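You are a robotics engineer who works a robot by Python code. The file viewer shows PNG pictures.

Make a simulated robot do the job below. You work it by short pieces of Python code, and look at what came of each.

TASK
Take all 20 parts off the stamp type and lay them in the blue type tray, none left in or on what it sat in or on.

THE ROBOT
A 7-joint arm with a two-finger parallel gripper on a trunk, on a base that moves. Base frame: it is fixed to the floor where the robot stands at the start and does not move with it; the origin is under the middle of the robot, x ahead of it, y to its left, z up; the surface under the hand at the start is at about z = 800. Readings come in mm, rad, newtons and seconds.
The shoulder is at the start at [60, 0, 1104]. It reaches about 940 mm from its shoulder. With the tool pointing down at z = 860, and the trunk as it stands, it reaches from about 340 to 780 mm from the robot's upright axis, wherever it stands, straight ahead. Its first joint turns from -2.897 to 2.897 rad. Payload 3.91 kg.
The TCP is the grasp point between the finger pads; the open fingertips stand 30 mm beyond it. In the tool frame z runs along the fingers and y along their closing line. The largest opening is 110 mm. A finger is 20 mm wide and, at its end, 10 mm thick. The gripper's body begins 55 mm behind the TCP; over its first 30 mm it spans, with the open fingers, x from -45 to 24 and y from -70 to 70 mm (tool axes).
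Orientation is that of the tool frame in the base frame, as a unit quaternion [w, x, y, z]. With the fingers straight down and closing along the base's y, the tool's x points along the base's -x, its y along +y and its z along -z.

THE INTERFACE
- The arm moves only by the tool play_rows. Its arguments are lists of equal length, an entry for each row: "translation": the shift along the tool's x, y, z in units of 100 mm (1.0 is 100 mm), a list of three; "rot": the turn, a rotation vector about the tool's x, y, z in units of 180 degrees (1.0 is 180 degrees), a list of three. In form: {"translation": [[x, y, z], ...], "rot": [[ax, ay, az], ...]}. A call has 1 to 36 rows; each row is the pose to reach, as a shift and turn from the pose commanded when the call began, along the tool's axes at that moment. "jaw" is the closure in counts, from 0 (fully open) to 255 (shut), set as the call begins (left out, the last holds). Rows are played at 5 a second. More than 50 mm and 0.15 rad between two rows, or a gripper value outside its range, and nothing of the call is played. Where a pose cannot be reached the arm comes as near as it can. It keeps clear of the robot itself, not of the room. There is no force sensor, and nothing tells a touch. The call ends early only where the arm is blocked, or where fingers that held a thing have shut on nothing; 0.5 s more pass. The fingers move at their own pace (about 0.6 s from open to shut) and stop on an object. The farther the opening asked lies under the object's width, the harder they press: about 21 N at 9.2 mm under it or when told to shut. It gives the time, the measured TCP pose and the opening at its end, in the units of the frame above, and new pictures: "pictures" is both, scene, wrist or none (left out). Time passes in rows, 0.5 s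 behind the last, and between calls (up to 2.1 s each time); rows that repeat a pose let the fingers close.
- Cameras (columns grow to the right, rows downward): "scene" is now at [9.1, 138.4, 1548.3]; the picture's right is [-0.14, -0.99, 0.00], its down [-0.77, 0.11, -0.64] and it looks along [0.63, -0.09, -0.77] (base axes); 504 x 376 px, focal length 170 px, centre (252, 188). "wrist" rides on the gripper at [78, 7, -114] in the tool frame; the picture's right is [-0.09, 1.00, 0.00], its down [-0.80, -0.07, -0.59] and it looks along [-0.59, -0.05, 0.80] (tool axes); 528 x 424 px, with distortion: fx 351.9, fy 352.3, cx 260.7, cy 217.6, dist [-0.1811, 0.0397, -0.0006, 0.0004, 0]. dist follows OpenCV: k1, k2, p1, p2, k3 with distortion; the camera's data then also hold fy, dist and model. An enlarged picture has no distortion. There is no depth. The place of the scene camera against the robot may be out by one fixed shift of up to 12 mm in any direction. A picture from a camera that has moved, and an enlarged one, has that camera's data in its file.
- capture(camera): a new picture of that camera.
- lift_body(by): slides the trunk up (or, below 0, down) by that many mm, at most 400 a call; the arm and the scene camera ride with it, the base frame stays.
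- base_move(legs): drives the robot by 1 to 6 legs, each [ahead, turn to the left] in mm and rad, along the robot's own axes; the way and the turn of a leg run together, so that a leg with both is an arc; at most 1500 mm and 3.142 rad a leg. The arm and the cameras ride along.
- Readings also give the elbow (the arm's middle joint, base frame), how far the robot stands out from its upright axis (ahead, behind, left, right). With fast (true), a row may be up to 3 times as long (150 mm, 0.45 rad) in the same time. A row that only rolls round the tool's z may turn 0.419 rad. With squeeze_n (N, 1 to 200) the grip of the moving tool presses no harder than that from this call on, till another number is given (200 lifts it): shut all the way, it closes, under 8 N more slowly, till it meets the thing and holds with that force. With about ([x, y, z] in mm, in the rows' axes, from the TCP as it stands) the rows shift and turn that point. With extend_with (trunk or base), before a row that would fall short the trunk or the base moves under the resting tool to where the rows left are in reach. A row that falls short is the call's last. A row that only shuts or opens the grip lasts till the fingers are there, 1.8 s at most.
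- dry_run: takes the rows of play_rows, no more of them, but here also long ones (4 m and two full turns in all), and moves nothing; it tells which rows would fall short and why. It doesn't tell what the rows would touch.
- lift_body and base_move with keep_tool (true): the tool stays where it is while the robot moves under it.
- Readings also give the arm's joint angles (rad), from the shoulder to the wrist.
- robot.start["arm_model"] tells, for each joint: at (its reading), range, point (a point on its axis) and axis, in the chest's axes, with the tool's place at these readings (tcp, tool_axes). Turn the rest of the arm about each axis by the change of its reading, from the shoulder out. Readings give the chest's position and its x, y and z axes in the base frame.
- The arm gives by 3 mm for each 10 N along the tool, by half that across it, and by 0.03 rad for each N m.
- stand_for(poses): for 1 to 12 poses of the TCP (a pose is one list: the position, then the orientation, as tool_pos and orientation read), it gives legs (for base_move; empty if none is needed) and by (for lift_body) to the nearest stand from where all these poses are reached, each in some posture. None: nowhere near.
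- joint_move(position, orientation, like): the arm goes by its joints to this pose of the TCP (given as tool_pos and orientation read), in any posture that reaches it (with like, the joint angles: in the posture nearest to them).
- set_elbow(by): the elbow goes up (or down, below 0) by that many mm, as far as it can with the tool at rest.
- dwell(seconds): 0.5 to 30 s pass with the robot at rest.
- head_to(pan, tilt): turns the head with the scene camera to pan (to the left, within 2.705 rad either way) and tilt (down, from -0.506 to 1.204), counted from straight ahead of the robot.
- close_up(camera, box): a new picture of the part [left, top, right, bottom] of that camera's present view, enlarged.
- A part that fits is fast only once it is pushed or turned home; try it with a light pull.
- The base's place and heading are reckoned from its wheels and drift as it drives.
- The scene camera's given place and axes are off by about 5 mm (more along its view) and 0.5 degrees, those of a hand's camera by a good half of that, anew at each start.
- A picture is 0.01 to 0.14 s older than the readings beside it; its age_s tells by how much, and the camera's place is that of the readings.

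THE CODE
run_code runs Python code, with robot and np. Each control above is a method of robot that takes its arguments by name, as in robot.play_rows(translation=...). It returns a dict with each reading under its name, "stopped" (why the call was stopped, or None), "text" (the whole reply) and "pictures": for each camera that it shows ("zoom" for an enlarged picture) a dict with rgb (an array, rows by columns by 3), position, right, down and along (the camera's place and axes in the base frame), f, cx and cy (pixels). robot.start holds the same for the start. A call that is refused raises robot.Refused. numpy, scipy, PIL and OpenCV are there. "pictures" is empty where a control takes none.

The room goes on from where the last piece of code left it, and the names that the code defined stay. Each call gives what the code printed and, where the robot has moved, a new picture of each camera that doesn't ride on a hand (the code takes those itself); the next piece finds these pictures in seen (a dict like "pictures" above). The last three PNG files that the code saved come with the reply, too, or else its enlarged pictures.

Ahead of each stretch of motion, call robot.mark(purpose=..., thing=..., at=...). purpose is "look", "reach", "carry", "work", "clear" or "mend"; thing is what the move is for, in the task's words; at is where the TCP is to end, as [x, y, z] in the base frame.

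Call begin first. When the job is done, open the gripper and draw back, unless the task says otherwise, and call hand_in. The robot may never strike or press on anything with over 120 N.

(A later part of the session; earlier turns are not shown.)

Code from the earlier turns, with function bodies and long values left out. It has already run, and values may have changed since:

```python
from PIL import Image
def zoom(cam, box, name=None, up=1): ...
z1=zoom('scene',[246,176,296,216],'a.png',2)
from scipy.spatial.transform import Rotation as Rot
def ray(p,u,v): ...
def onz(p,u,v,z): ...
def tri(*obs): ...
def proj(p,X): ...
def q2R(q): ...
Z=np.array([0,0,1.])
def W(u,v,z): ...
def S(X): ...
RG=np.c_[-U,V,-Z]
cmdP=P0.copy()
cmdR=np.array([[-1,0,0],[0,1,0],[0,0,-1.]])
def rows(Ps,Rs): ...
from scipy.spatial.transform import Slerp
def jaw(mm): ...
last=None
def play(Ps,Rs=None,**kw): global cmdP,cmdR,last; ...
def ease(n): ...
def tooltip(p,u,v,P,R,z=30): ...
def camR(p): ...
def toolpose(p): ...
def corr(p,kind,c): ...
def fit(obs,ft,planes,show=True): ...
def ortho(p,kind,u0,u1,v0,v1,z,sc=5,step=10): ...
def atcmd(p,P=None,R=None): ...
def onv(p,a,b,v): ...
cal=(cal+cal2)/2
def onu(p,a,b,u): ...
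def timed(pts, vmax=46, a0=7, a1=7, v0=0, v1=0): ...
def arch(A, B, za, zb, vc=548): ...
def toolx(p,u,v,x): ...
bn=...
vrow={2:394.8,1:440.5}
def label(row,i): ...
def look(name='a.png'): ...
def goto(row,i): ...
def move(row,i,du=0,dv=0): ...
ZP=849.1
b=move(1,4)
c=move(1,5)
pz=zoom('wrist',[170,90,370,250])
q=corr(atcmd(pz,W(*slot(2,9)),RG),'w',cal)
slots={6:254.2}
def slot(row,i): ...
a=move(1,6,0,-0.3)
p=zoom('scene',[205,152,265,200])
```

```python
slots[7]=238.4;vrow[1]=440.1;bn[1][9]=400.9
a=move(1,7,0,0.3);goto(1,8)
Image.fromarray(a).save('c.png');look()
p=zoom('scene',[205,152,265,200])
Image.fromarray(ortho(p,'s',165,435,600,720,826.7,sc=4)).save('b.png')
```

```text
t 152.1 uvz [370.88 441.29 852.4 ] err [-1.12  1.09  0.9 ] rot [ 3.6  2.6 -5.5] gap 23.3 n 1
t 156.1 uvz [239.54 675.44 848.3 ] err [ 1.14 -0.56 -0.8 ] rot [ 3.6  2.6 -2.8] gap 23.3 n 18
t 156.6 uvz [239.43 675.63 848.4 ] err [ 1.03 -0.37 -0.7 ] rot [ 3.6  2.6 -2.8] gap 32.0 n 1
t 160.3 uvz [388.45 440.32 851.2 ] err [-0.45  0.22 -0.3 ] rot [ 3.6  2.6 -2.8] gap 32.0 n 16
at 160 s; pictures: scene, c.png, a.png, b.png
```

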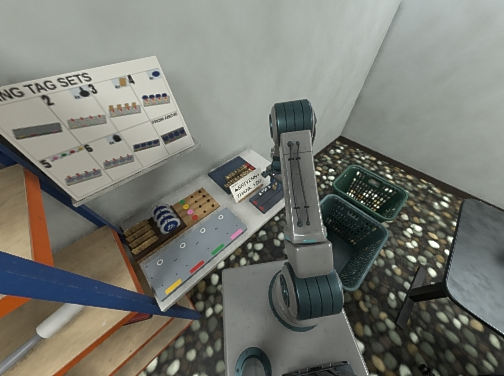

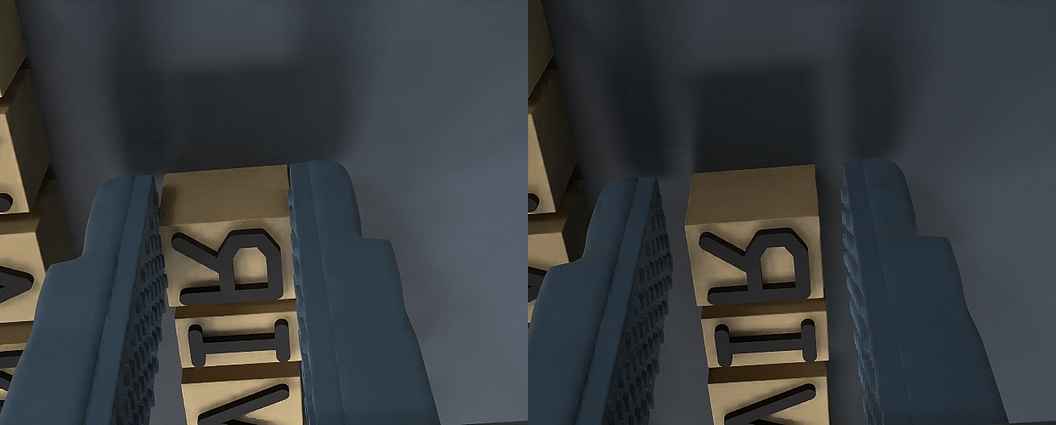

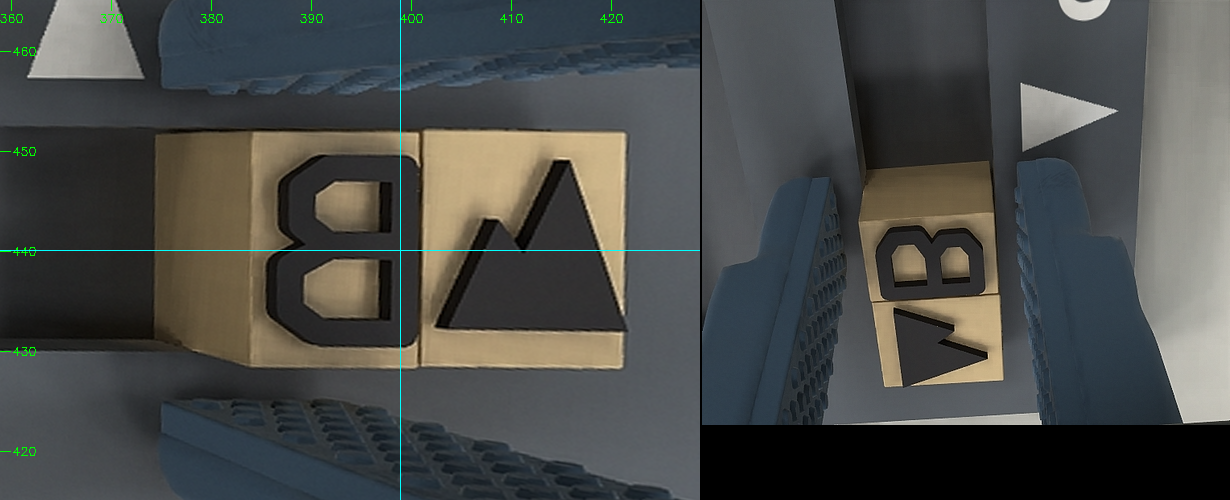

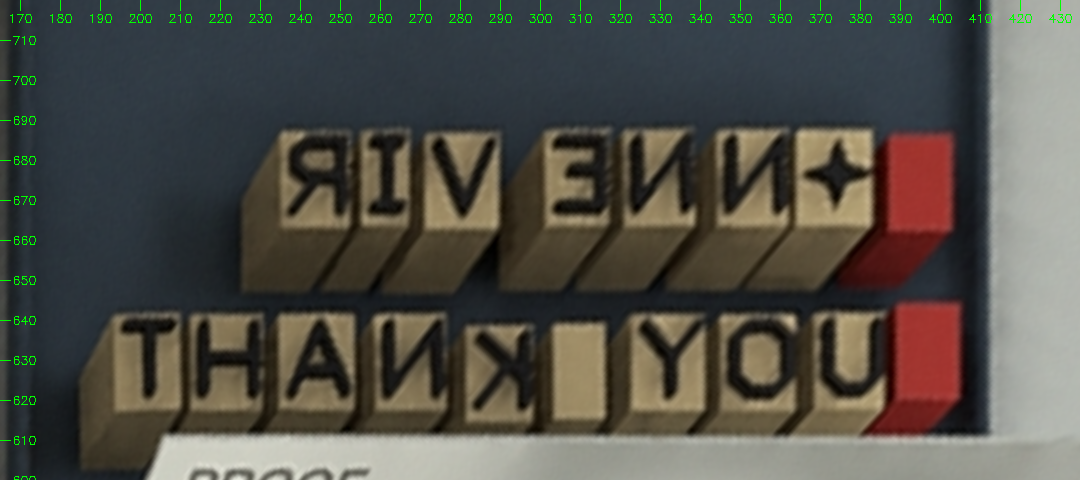

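```python
slots[8]=218.2;bn[1][10]=423.2
a=move(1,8,-0.4,0);goto(1,9)
Image.fromarray(a).save('c.png');look()
p=zoom('scene',[205,152,265,200])
Image.fromarray(ortho(p,'s',165,435,600,720,826.7,sc=4)).save('b.png')
```

```text
t 160.9 uvz [388.65 440.43 851.3 ] err [ 0.15  0.33 -0.2 ] rot [ 3.6  2.6 -2.8] gap 23.1 n 1
t 165.0 uvz [216.95 676.71 848.1 ] err [-1.25  0.71 -1.  ] rot [ 3.6  2.6 -2.8] gap 23.1 n 18
t 165.6 uvz [216.87 676.76 848.2 ] err [-1.33  0.76 -0.9 ] rot [ 3.6  2.6 -2.8] gap 32.1 n 1
t 169.7 uvz [411.18 440.66 850.9 ] err [-0.02  0.56 -0.6 ] rot [ 3.6  2.6 -2.8] gap 32.1 n 17
at 170 s; pictures: scene, c.png, a.png, b.png
```

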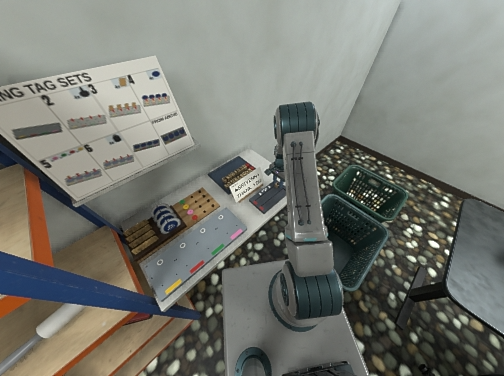

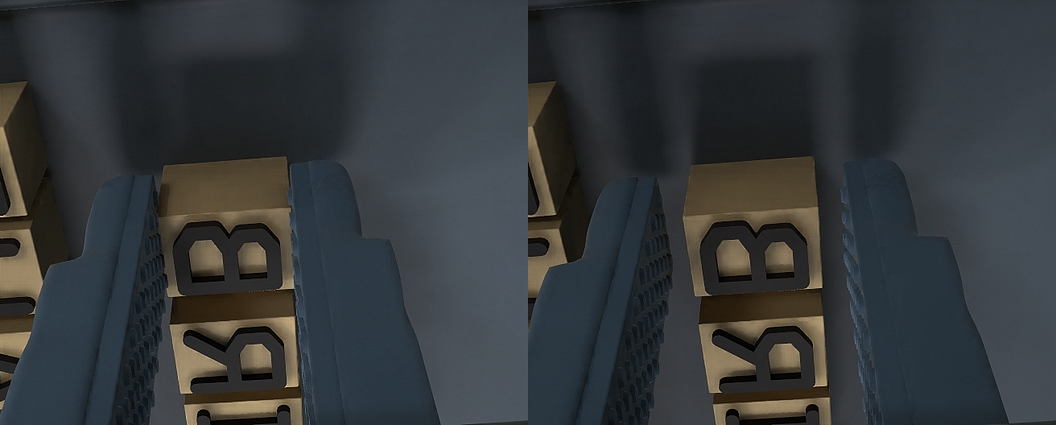

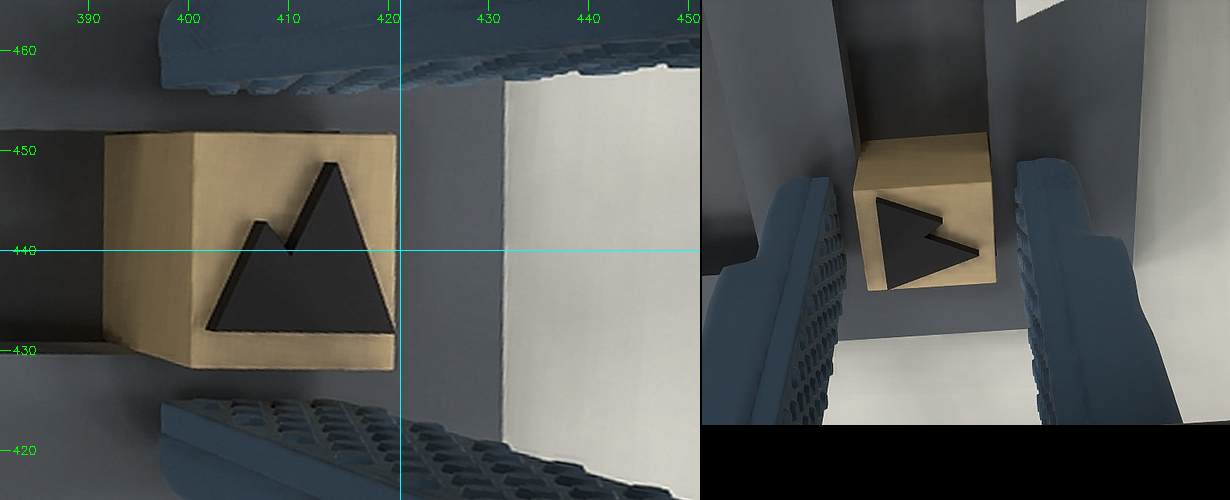

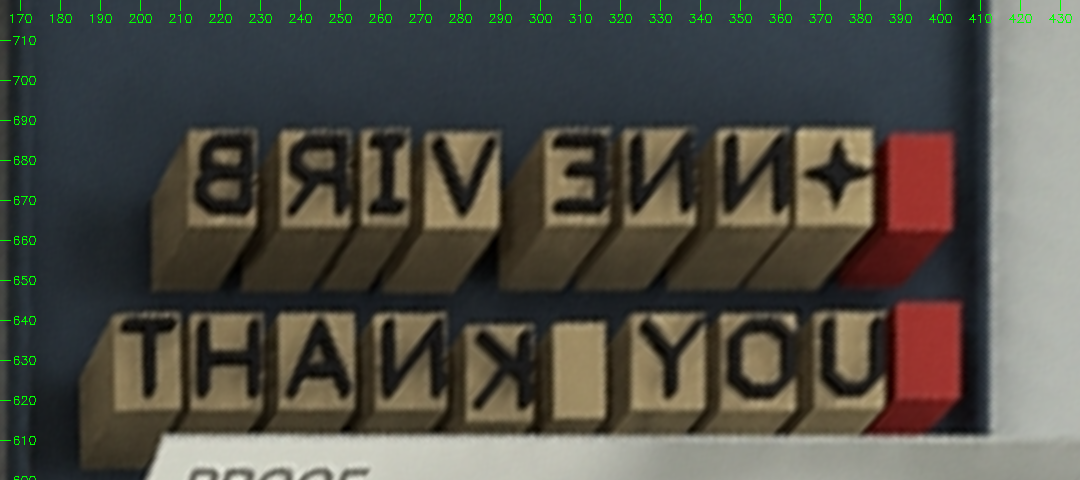

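```python
slots[9]=198.8
a=move(1,9)
tgt=W(199,520,1070)
robot.mark(purpose='clear',thing='blue type tray',at=tgt.tolist())
p0=cmdP.copy()
r=play([p0+Z*d for d in (6,22,42,55)])
p0=cmdP.copy();c=p0+Z*150
r=play(timed([(1-t)**2*p0+2*t*(1-t)*c+t*t*tgt for t in np.linspace(0,1,60)],a0=14,a1=10),jaw=0,pictures='wrist')
Image.fromarray(r['pictures']['wrist']['rgb']).resize((1056,848),Image.LANCZOS).save('a.png')
Image.fromarray(a).save('c.png')
zoom('scene',[190,135,310,225],'b.png',2);
```

```text
t 170.2 uvz [411.26 440.6  850.9 ] err [ 0.06  0.5  -0.6 ] rot [ 3.6  2.6 -2.8] gap 23.1 n 1
t 174.2 uvz [198.69 676.32 848.3 ] err [-0.11  0.32 -0.8 ] rot [ 3.6  2.6 -2.8] gap 23.1 n 18
t 174.7 uvz [198.53 676.44 848.3 ] err [-0.27  0.44 -0.8 ] rot [ 3.6  2.6 -2.8] gap 31.8 n 1
t 175.9 uvz [198.22 676.17 905.5 ] err [-0.58  0.17  1.4 ] rot [ 3.6  2.6 -2.8] gap 31.8 n 4
STOPPED time_s: 177.4
tool_pos: [645.4, 204.7, 967.6]
orientation: [0.032, 0.476, 0.876, -0.071]
finger_gap: 109.6
joint angles: [-0.525, 0.894, -0.269, 1.241, 0.077, 1.093, 1.307]
elbow: [341.0, 150.3, 1317.7]
joints allow a turn about the tool's z of: [2.094, -4.887]
trunk travel left (down, up): [-547.0, 63.0]
robot x, y, heading: [-3.2, -0.6, 0.006]
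stands out: [712.0, 259.0, 317.0, 258.0]
chest position: [-2.8, 1.1, 1104.5]
chest axes: [[1.0, 0.002, 0.0018], [-0.002, 1.0, -0.0016], [-0.0018, 0.0016, 1.0]]
head pan, tilt: [-0.136, 0.883]
stopped in row 6: the arm was blocked; the commanded pose is now the measured one
t 177.4 uvz [198.67 647.28 967.6 ] err [  -0.33  127.28 -102.4 ] rot [  96.1 -122.7   29.6] gap 109.6 n 10
at 177 s; pictures: scene, a.png, c.png, b.png
```

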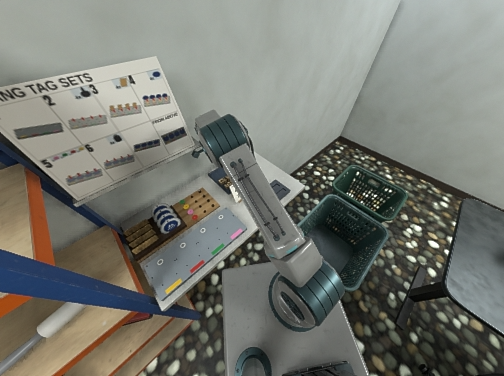

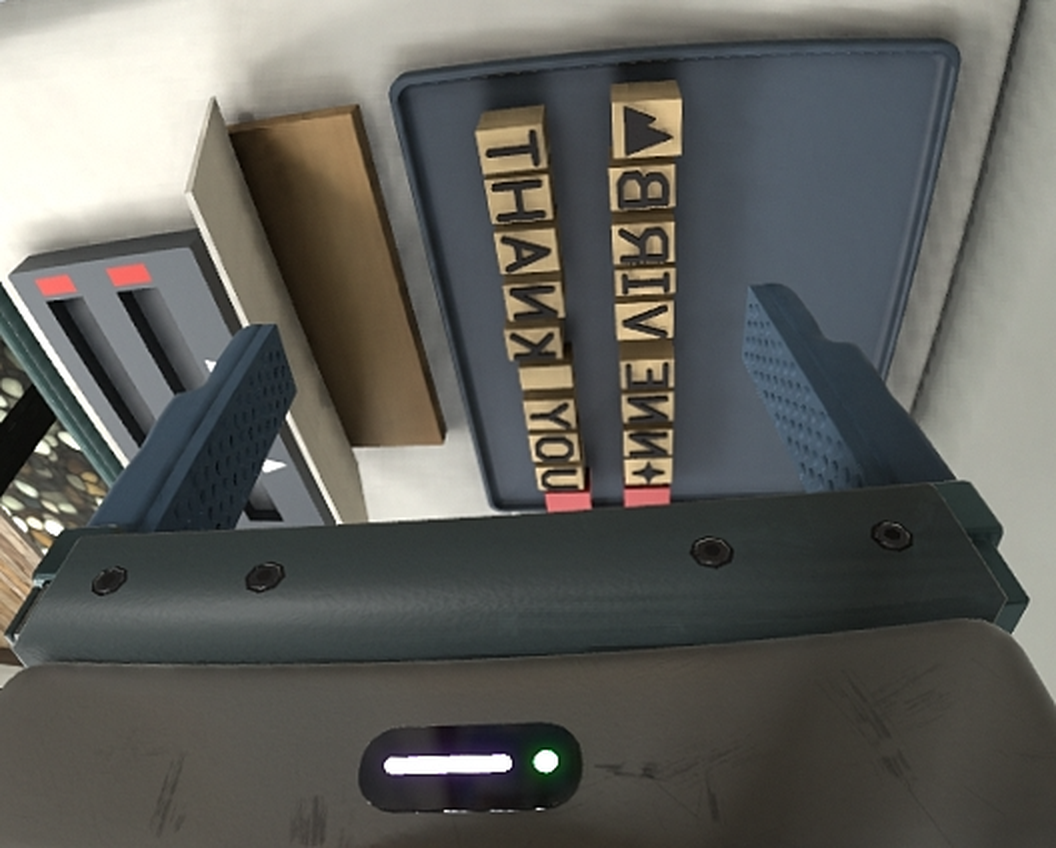

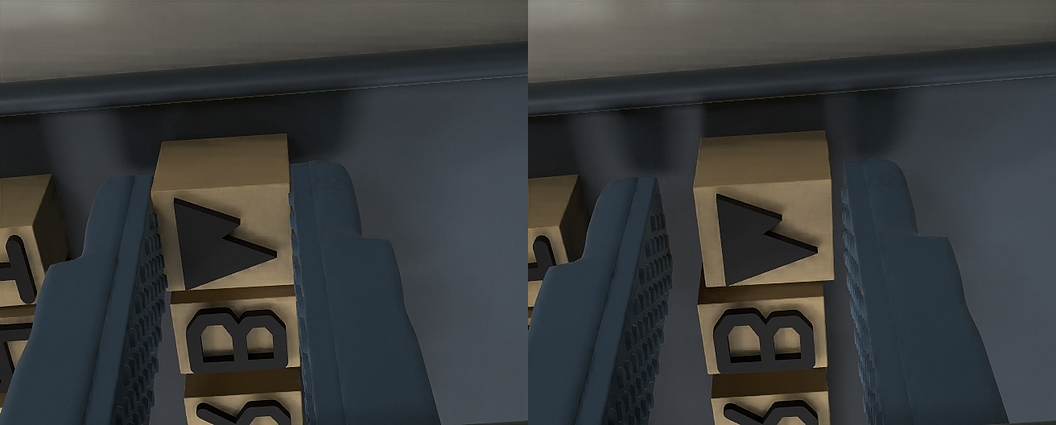

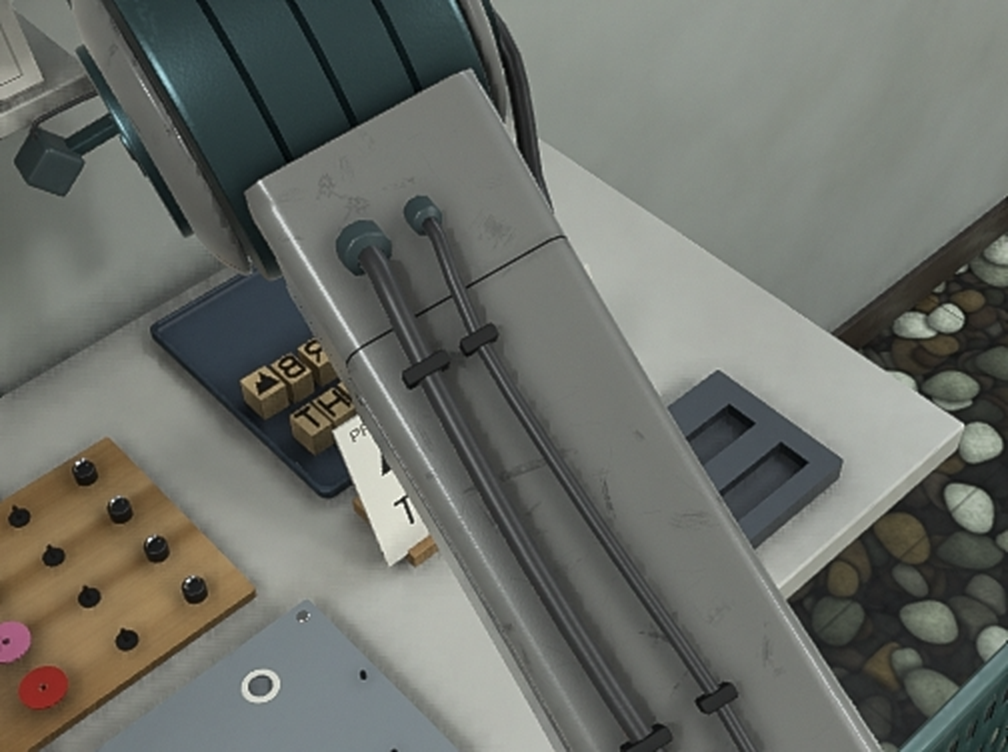

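```python
blk=last
e1=zoom('scene',[170,105,240,170],'a.png',2)
e2=zoom('scene',[0,40,230,215],'b.png',2)
wb=blk['pictures']['wrist']
print('cam',S(wb['position']),'axes',S(cmdR.T))
for n,t in [('carrier+',(24,72,-55)),('carrier+ top',(24,72,-80)),('carrier+ top back',(-24,72,-80)),('cam',(78,7,-114)),('cam top',(90,25,-140)),('wrist',(0,0,-205))]:
    print(n,S(cmdP+cmdR@np.array(t)),proj(corr(e1,'s',cal),cmdP+cmdR@np.array(t))*2)
Pplan=timed([(1-t)**2*p0+2*t*(1-t)*c+t*t*tgt for t in np.linspace(0,1,60)],a0=14,a1=10);print(S(np.array(Pplan)))
print(e1['position'],z1['position'])
```

```text
cam [ 106.96  666.56 1068.2 ] axes [[-0.99  0.02 -0.12]
 [ 0.04  0.99 -0.09]
 [ 0.12 -0.1  -0.99]]
carrier+ [ 170.76  724.85 1012.2 ] [[514.83 552.03]]
carrier+ top [ 167.74  727.29 1036.9 ] [[492.79 505.03]]
carrier+ top back [ 215.36  726.16 1042.83] [[587.59 446.52]]
cam [ 107.77  667.2  1069.91] [[424.86 575.39]]
cam top [  93.36  687.93 1092.42] [[345.4  517.72]]
wrist [ 173.9   667.28 1170.11] [[518.82 265.57]]
[[ 198.8   675.91  910.85]
 [ 198.8   674.73  929.95]
 [ 198.81  669.17  960.96]
 [ 198.83  652.94  999.59]
 [ 198.87  624.64 1032.08]
 [ 198.91  590.32 1052.77]
 [ 198.95  560.59 1062.92]
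 [ 198.98  538.47 1067.55]
 [ 198.99  524.87 1069.46]
 [ 199.    520.   1070.  ]]
[   5.2  140.5 1548.8] [   9.1  138.4 1548.3]
at 177 s; pictures: a.png, b.png
```

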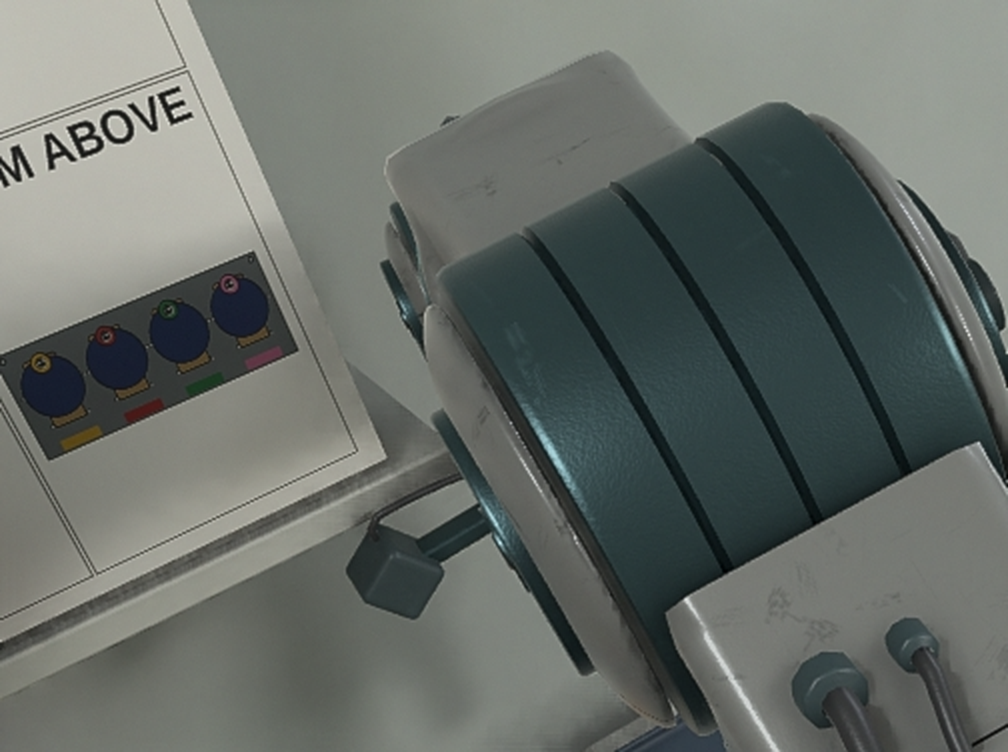

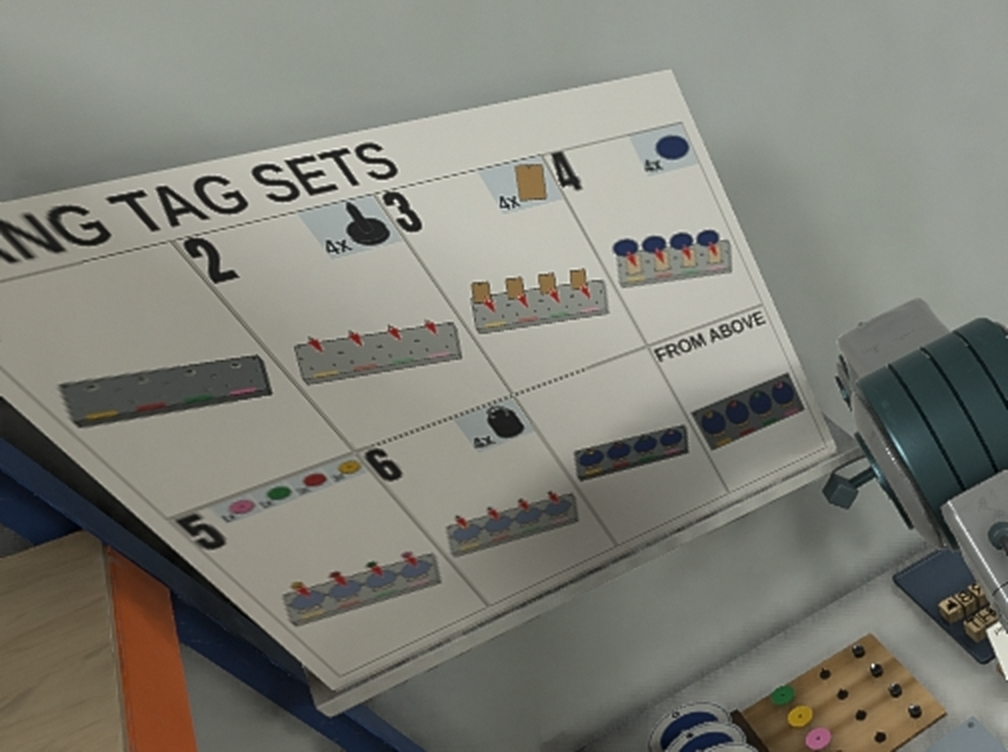

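```python
tgt=W(215,490,1030)
robot.mark(purpose='mend',thing='hand away from the wall ledge',at=tgt.tolist())
way=[(199,644,964),(200,632,962),(202,612,962),(205,586,968),(208,558,982),(211,531,1001),(213,509,1017),(214.5,495,1027),(215,490,1030)]
sl=Slerp([0,1],Rot.from_matrix([cmdR,RG]))
r=play([W(*p) for p in way],list(sl([0,0,.05,.25,.5,.72,.88,.97,1]).as_matrix()),pictures='wrist')
print(r['text'])
Image.fromarray(r['pictures']['wrist']['rgb']).resize((1056,848),Image.LANCZOS).save('a.png')
zoom('scene',[0,50,200,200],'b.png',2)
zoom('scene',[110,130,320,310],'c.png',2);
```

```text
t 179.8 uvz [ 226.49  489.7  1025.  ] err [11.49 -0.3  -5.  ] rot [-30.4  49.8  -4.5] gap 109.6 n 9
time_s: 179.8
tool_pos: [531.6, 92.2, 1025.0]
orientation: [-0.015, 0.462, 0.886, 0.025]
finger_gap: 109.6
joint angles: [-0.325, 0.435, -0.192, 1.871, 0.185, 0.846, 0.988]
elbow: [246.4, 53.0, 1432.5]
joints allow a turn about the tool's z of: [2.793, -5.061]
trunk travel left (down, up): [-547.0, 63.0]
robot x, y, heading: [0.1, -0.7, 0.001]
stands out: [595.0, 259.0, 258.0, 258.0]
chest position: [0.4, -0.3, 1104.1]
chest axes: [[1.0, 0.0001, 0.0], [-0.0001, 1.0, 0.0], [0.0, 0.0, 1.0]]
head pan, tilt: [-0.136, 0.883]
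at 180 s; pictures: scene, a.png, b.png, c.png
```

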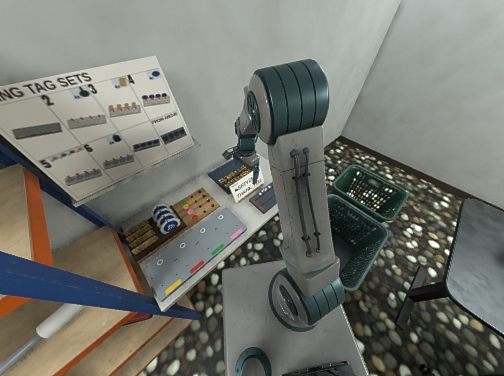

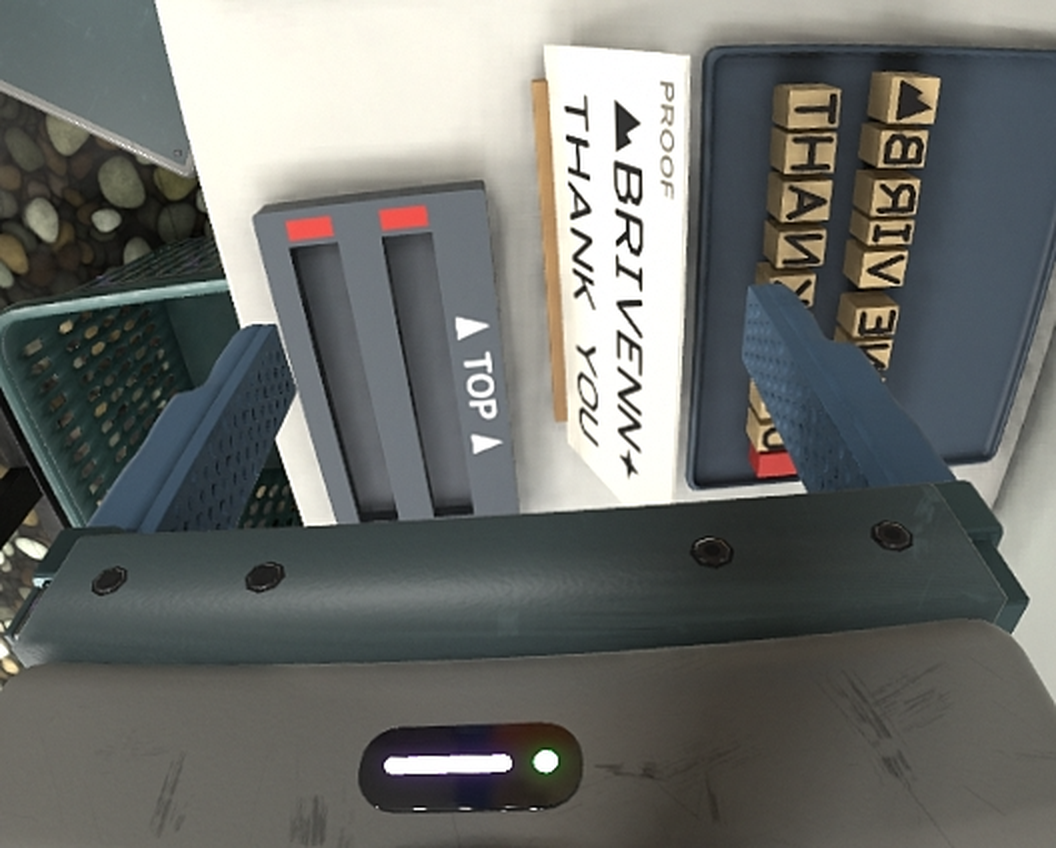

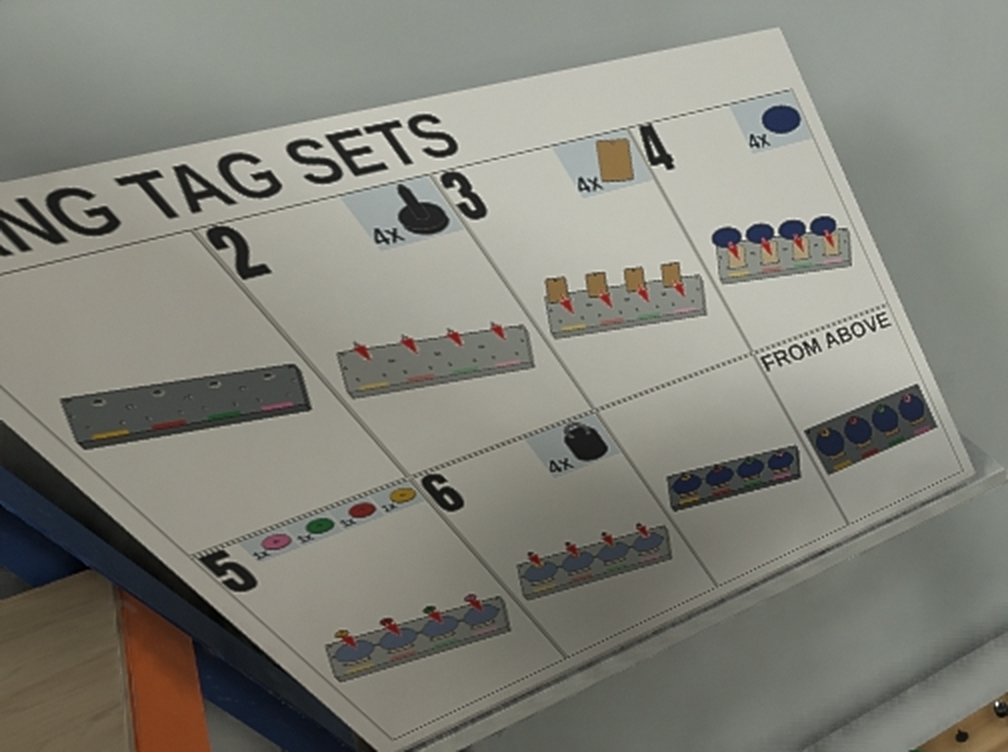

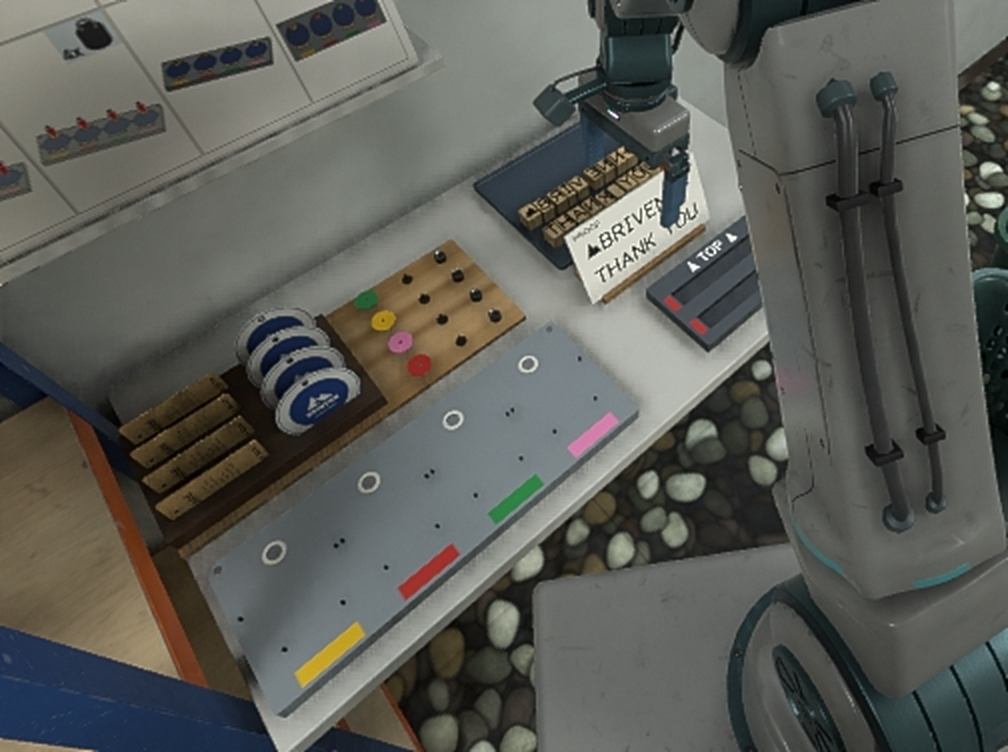

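Request:
hand_in()

```text
Handed in.
```

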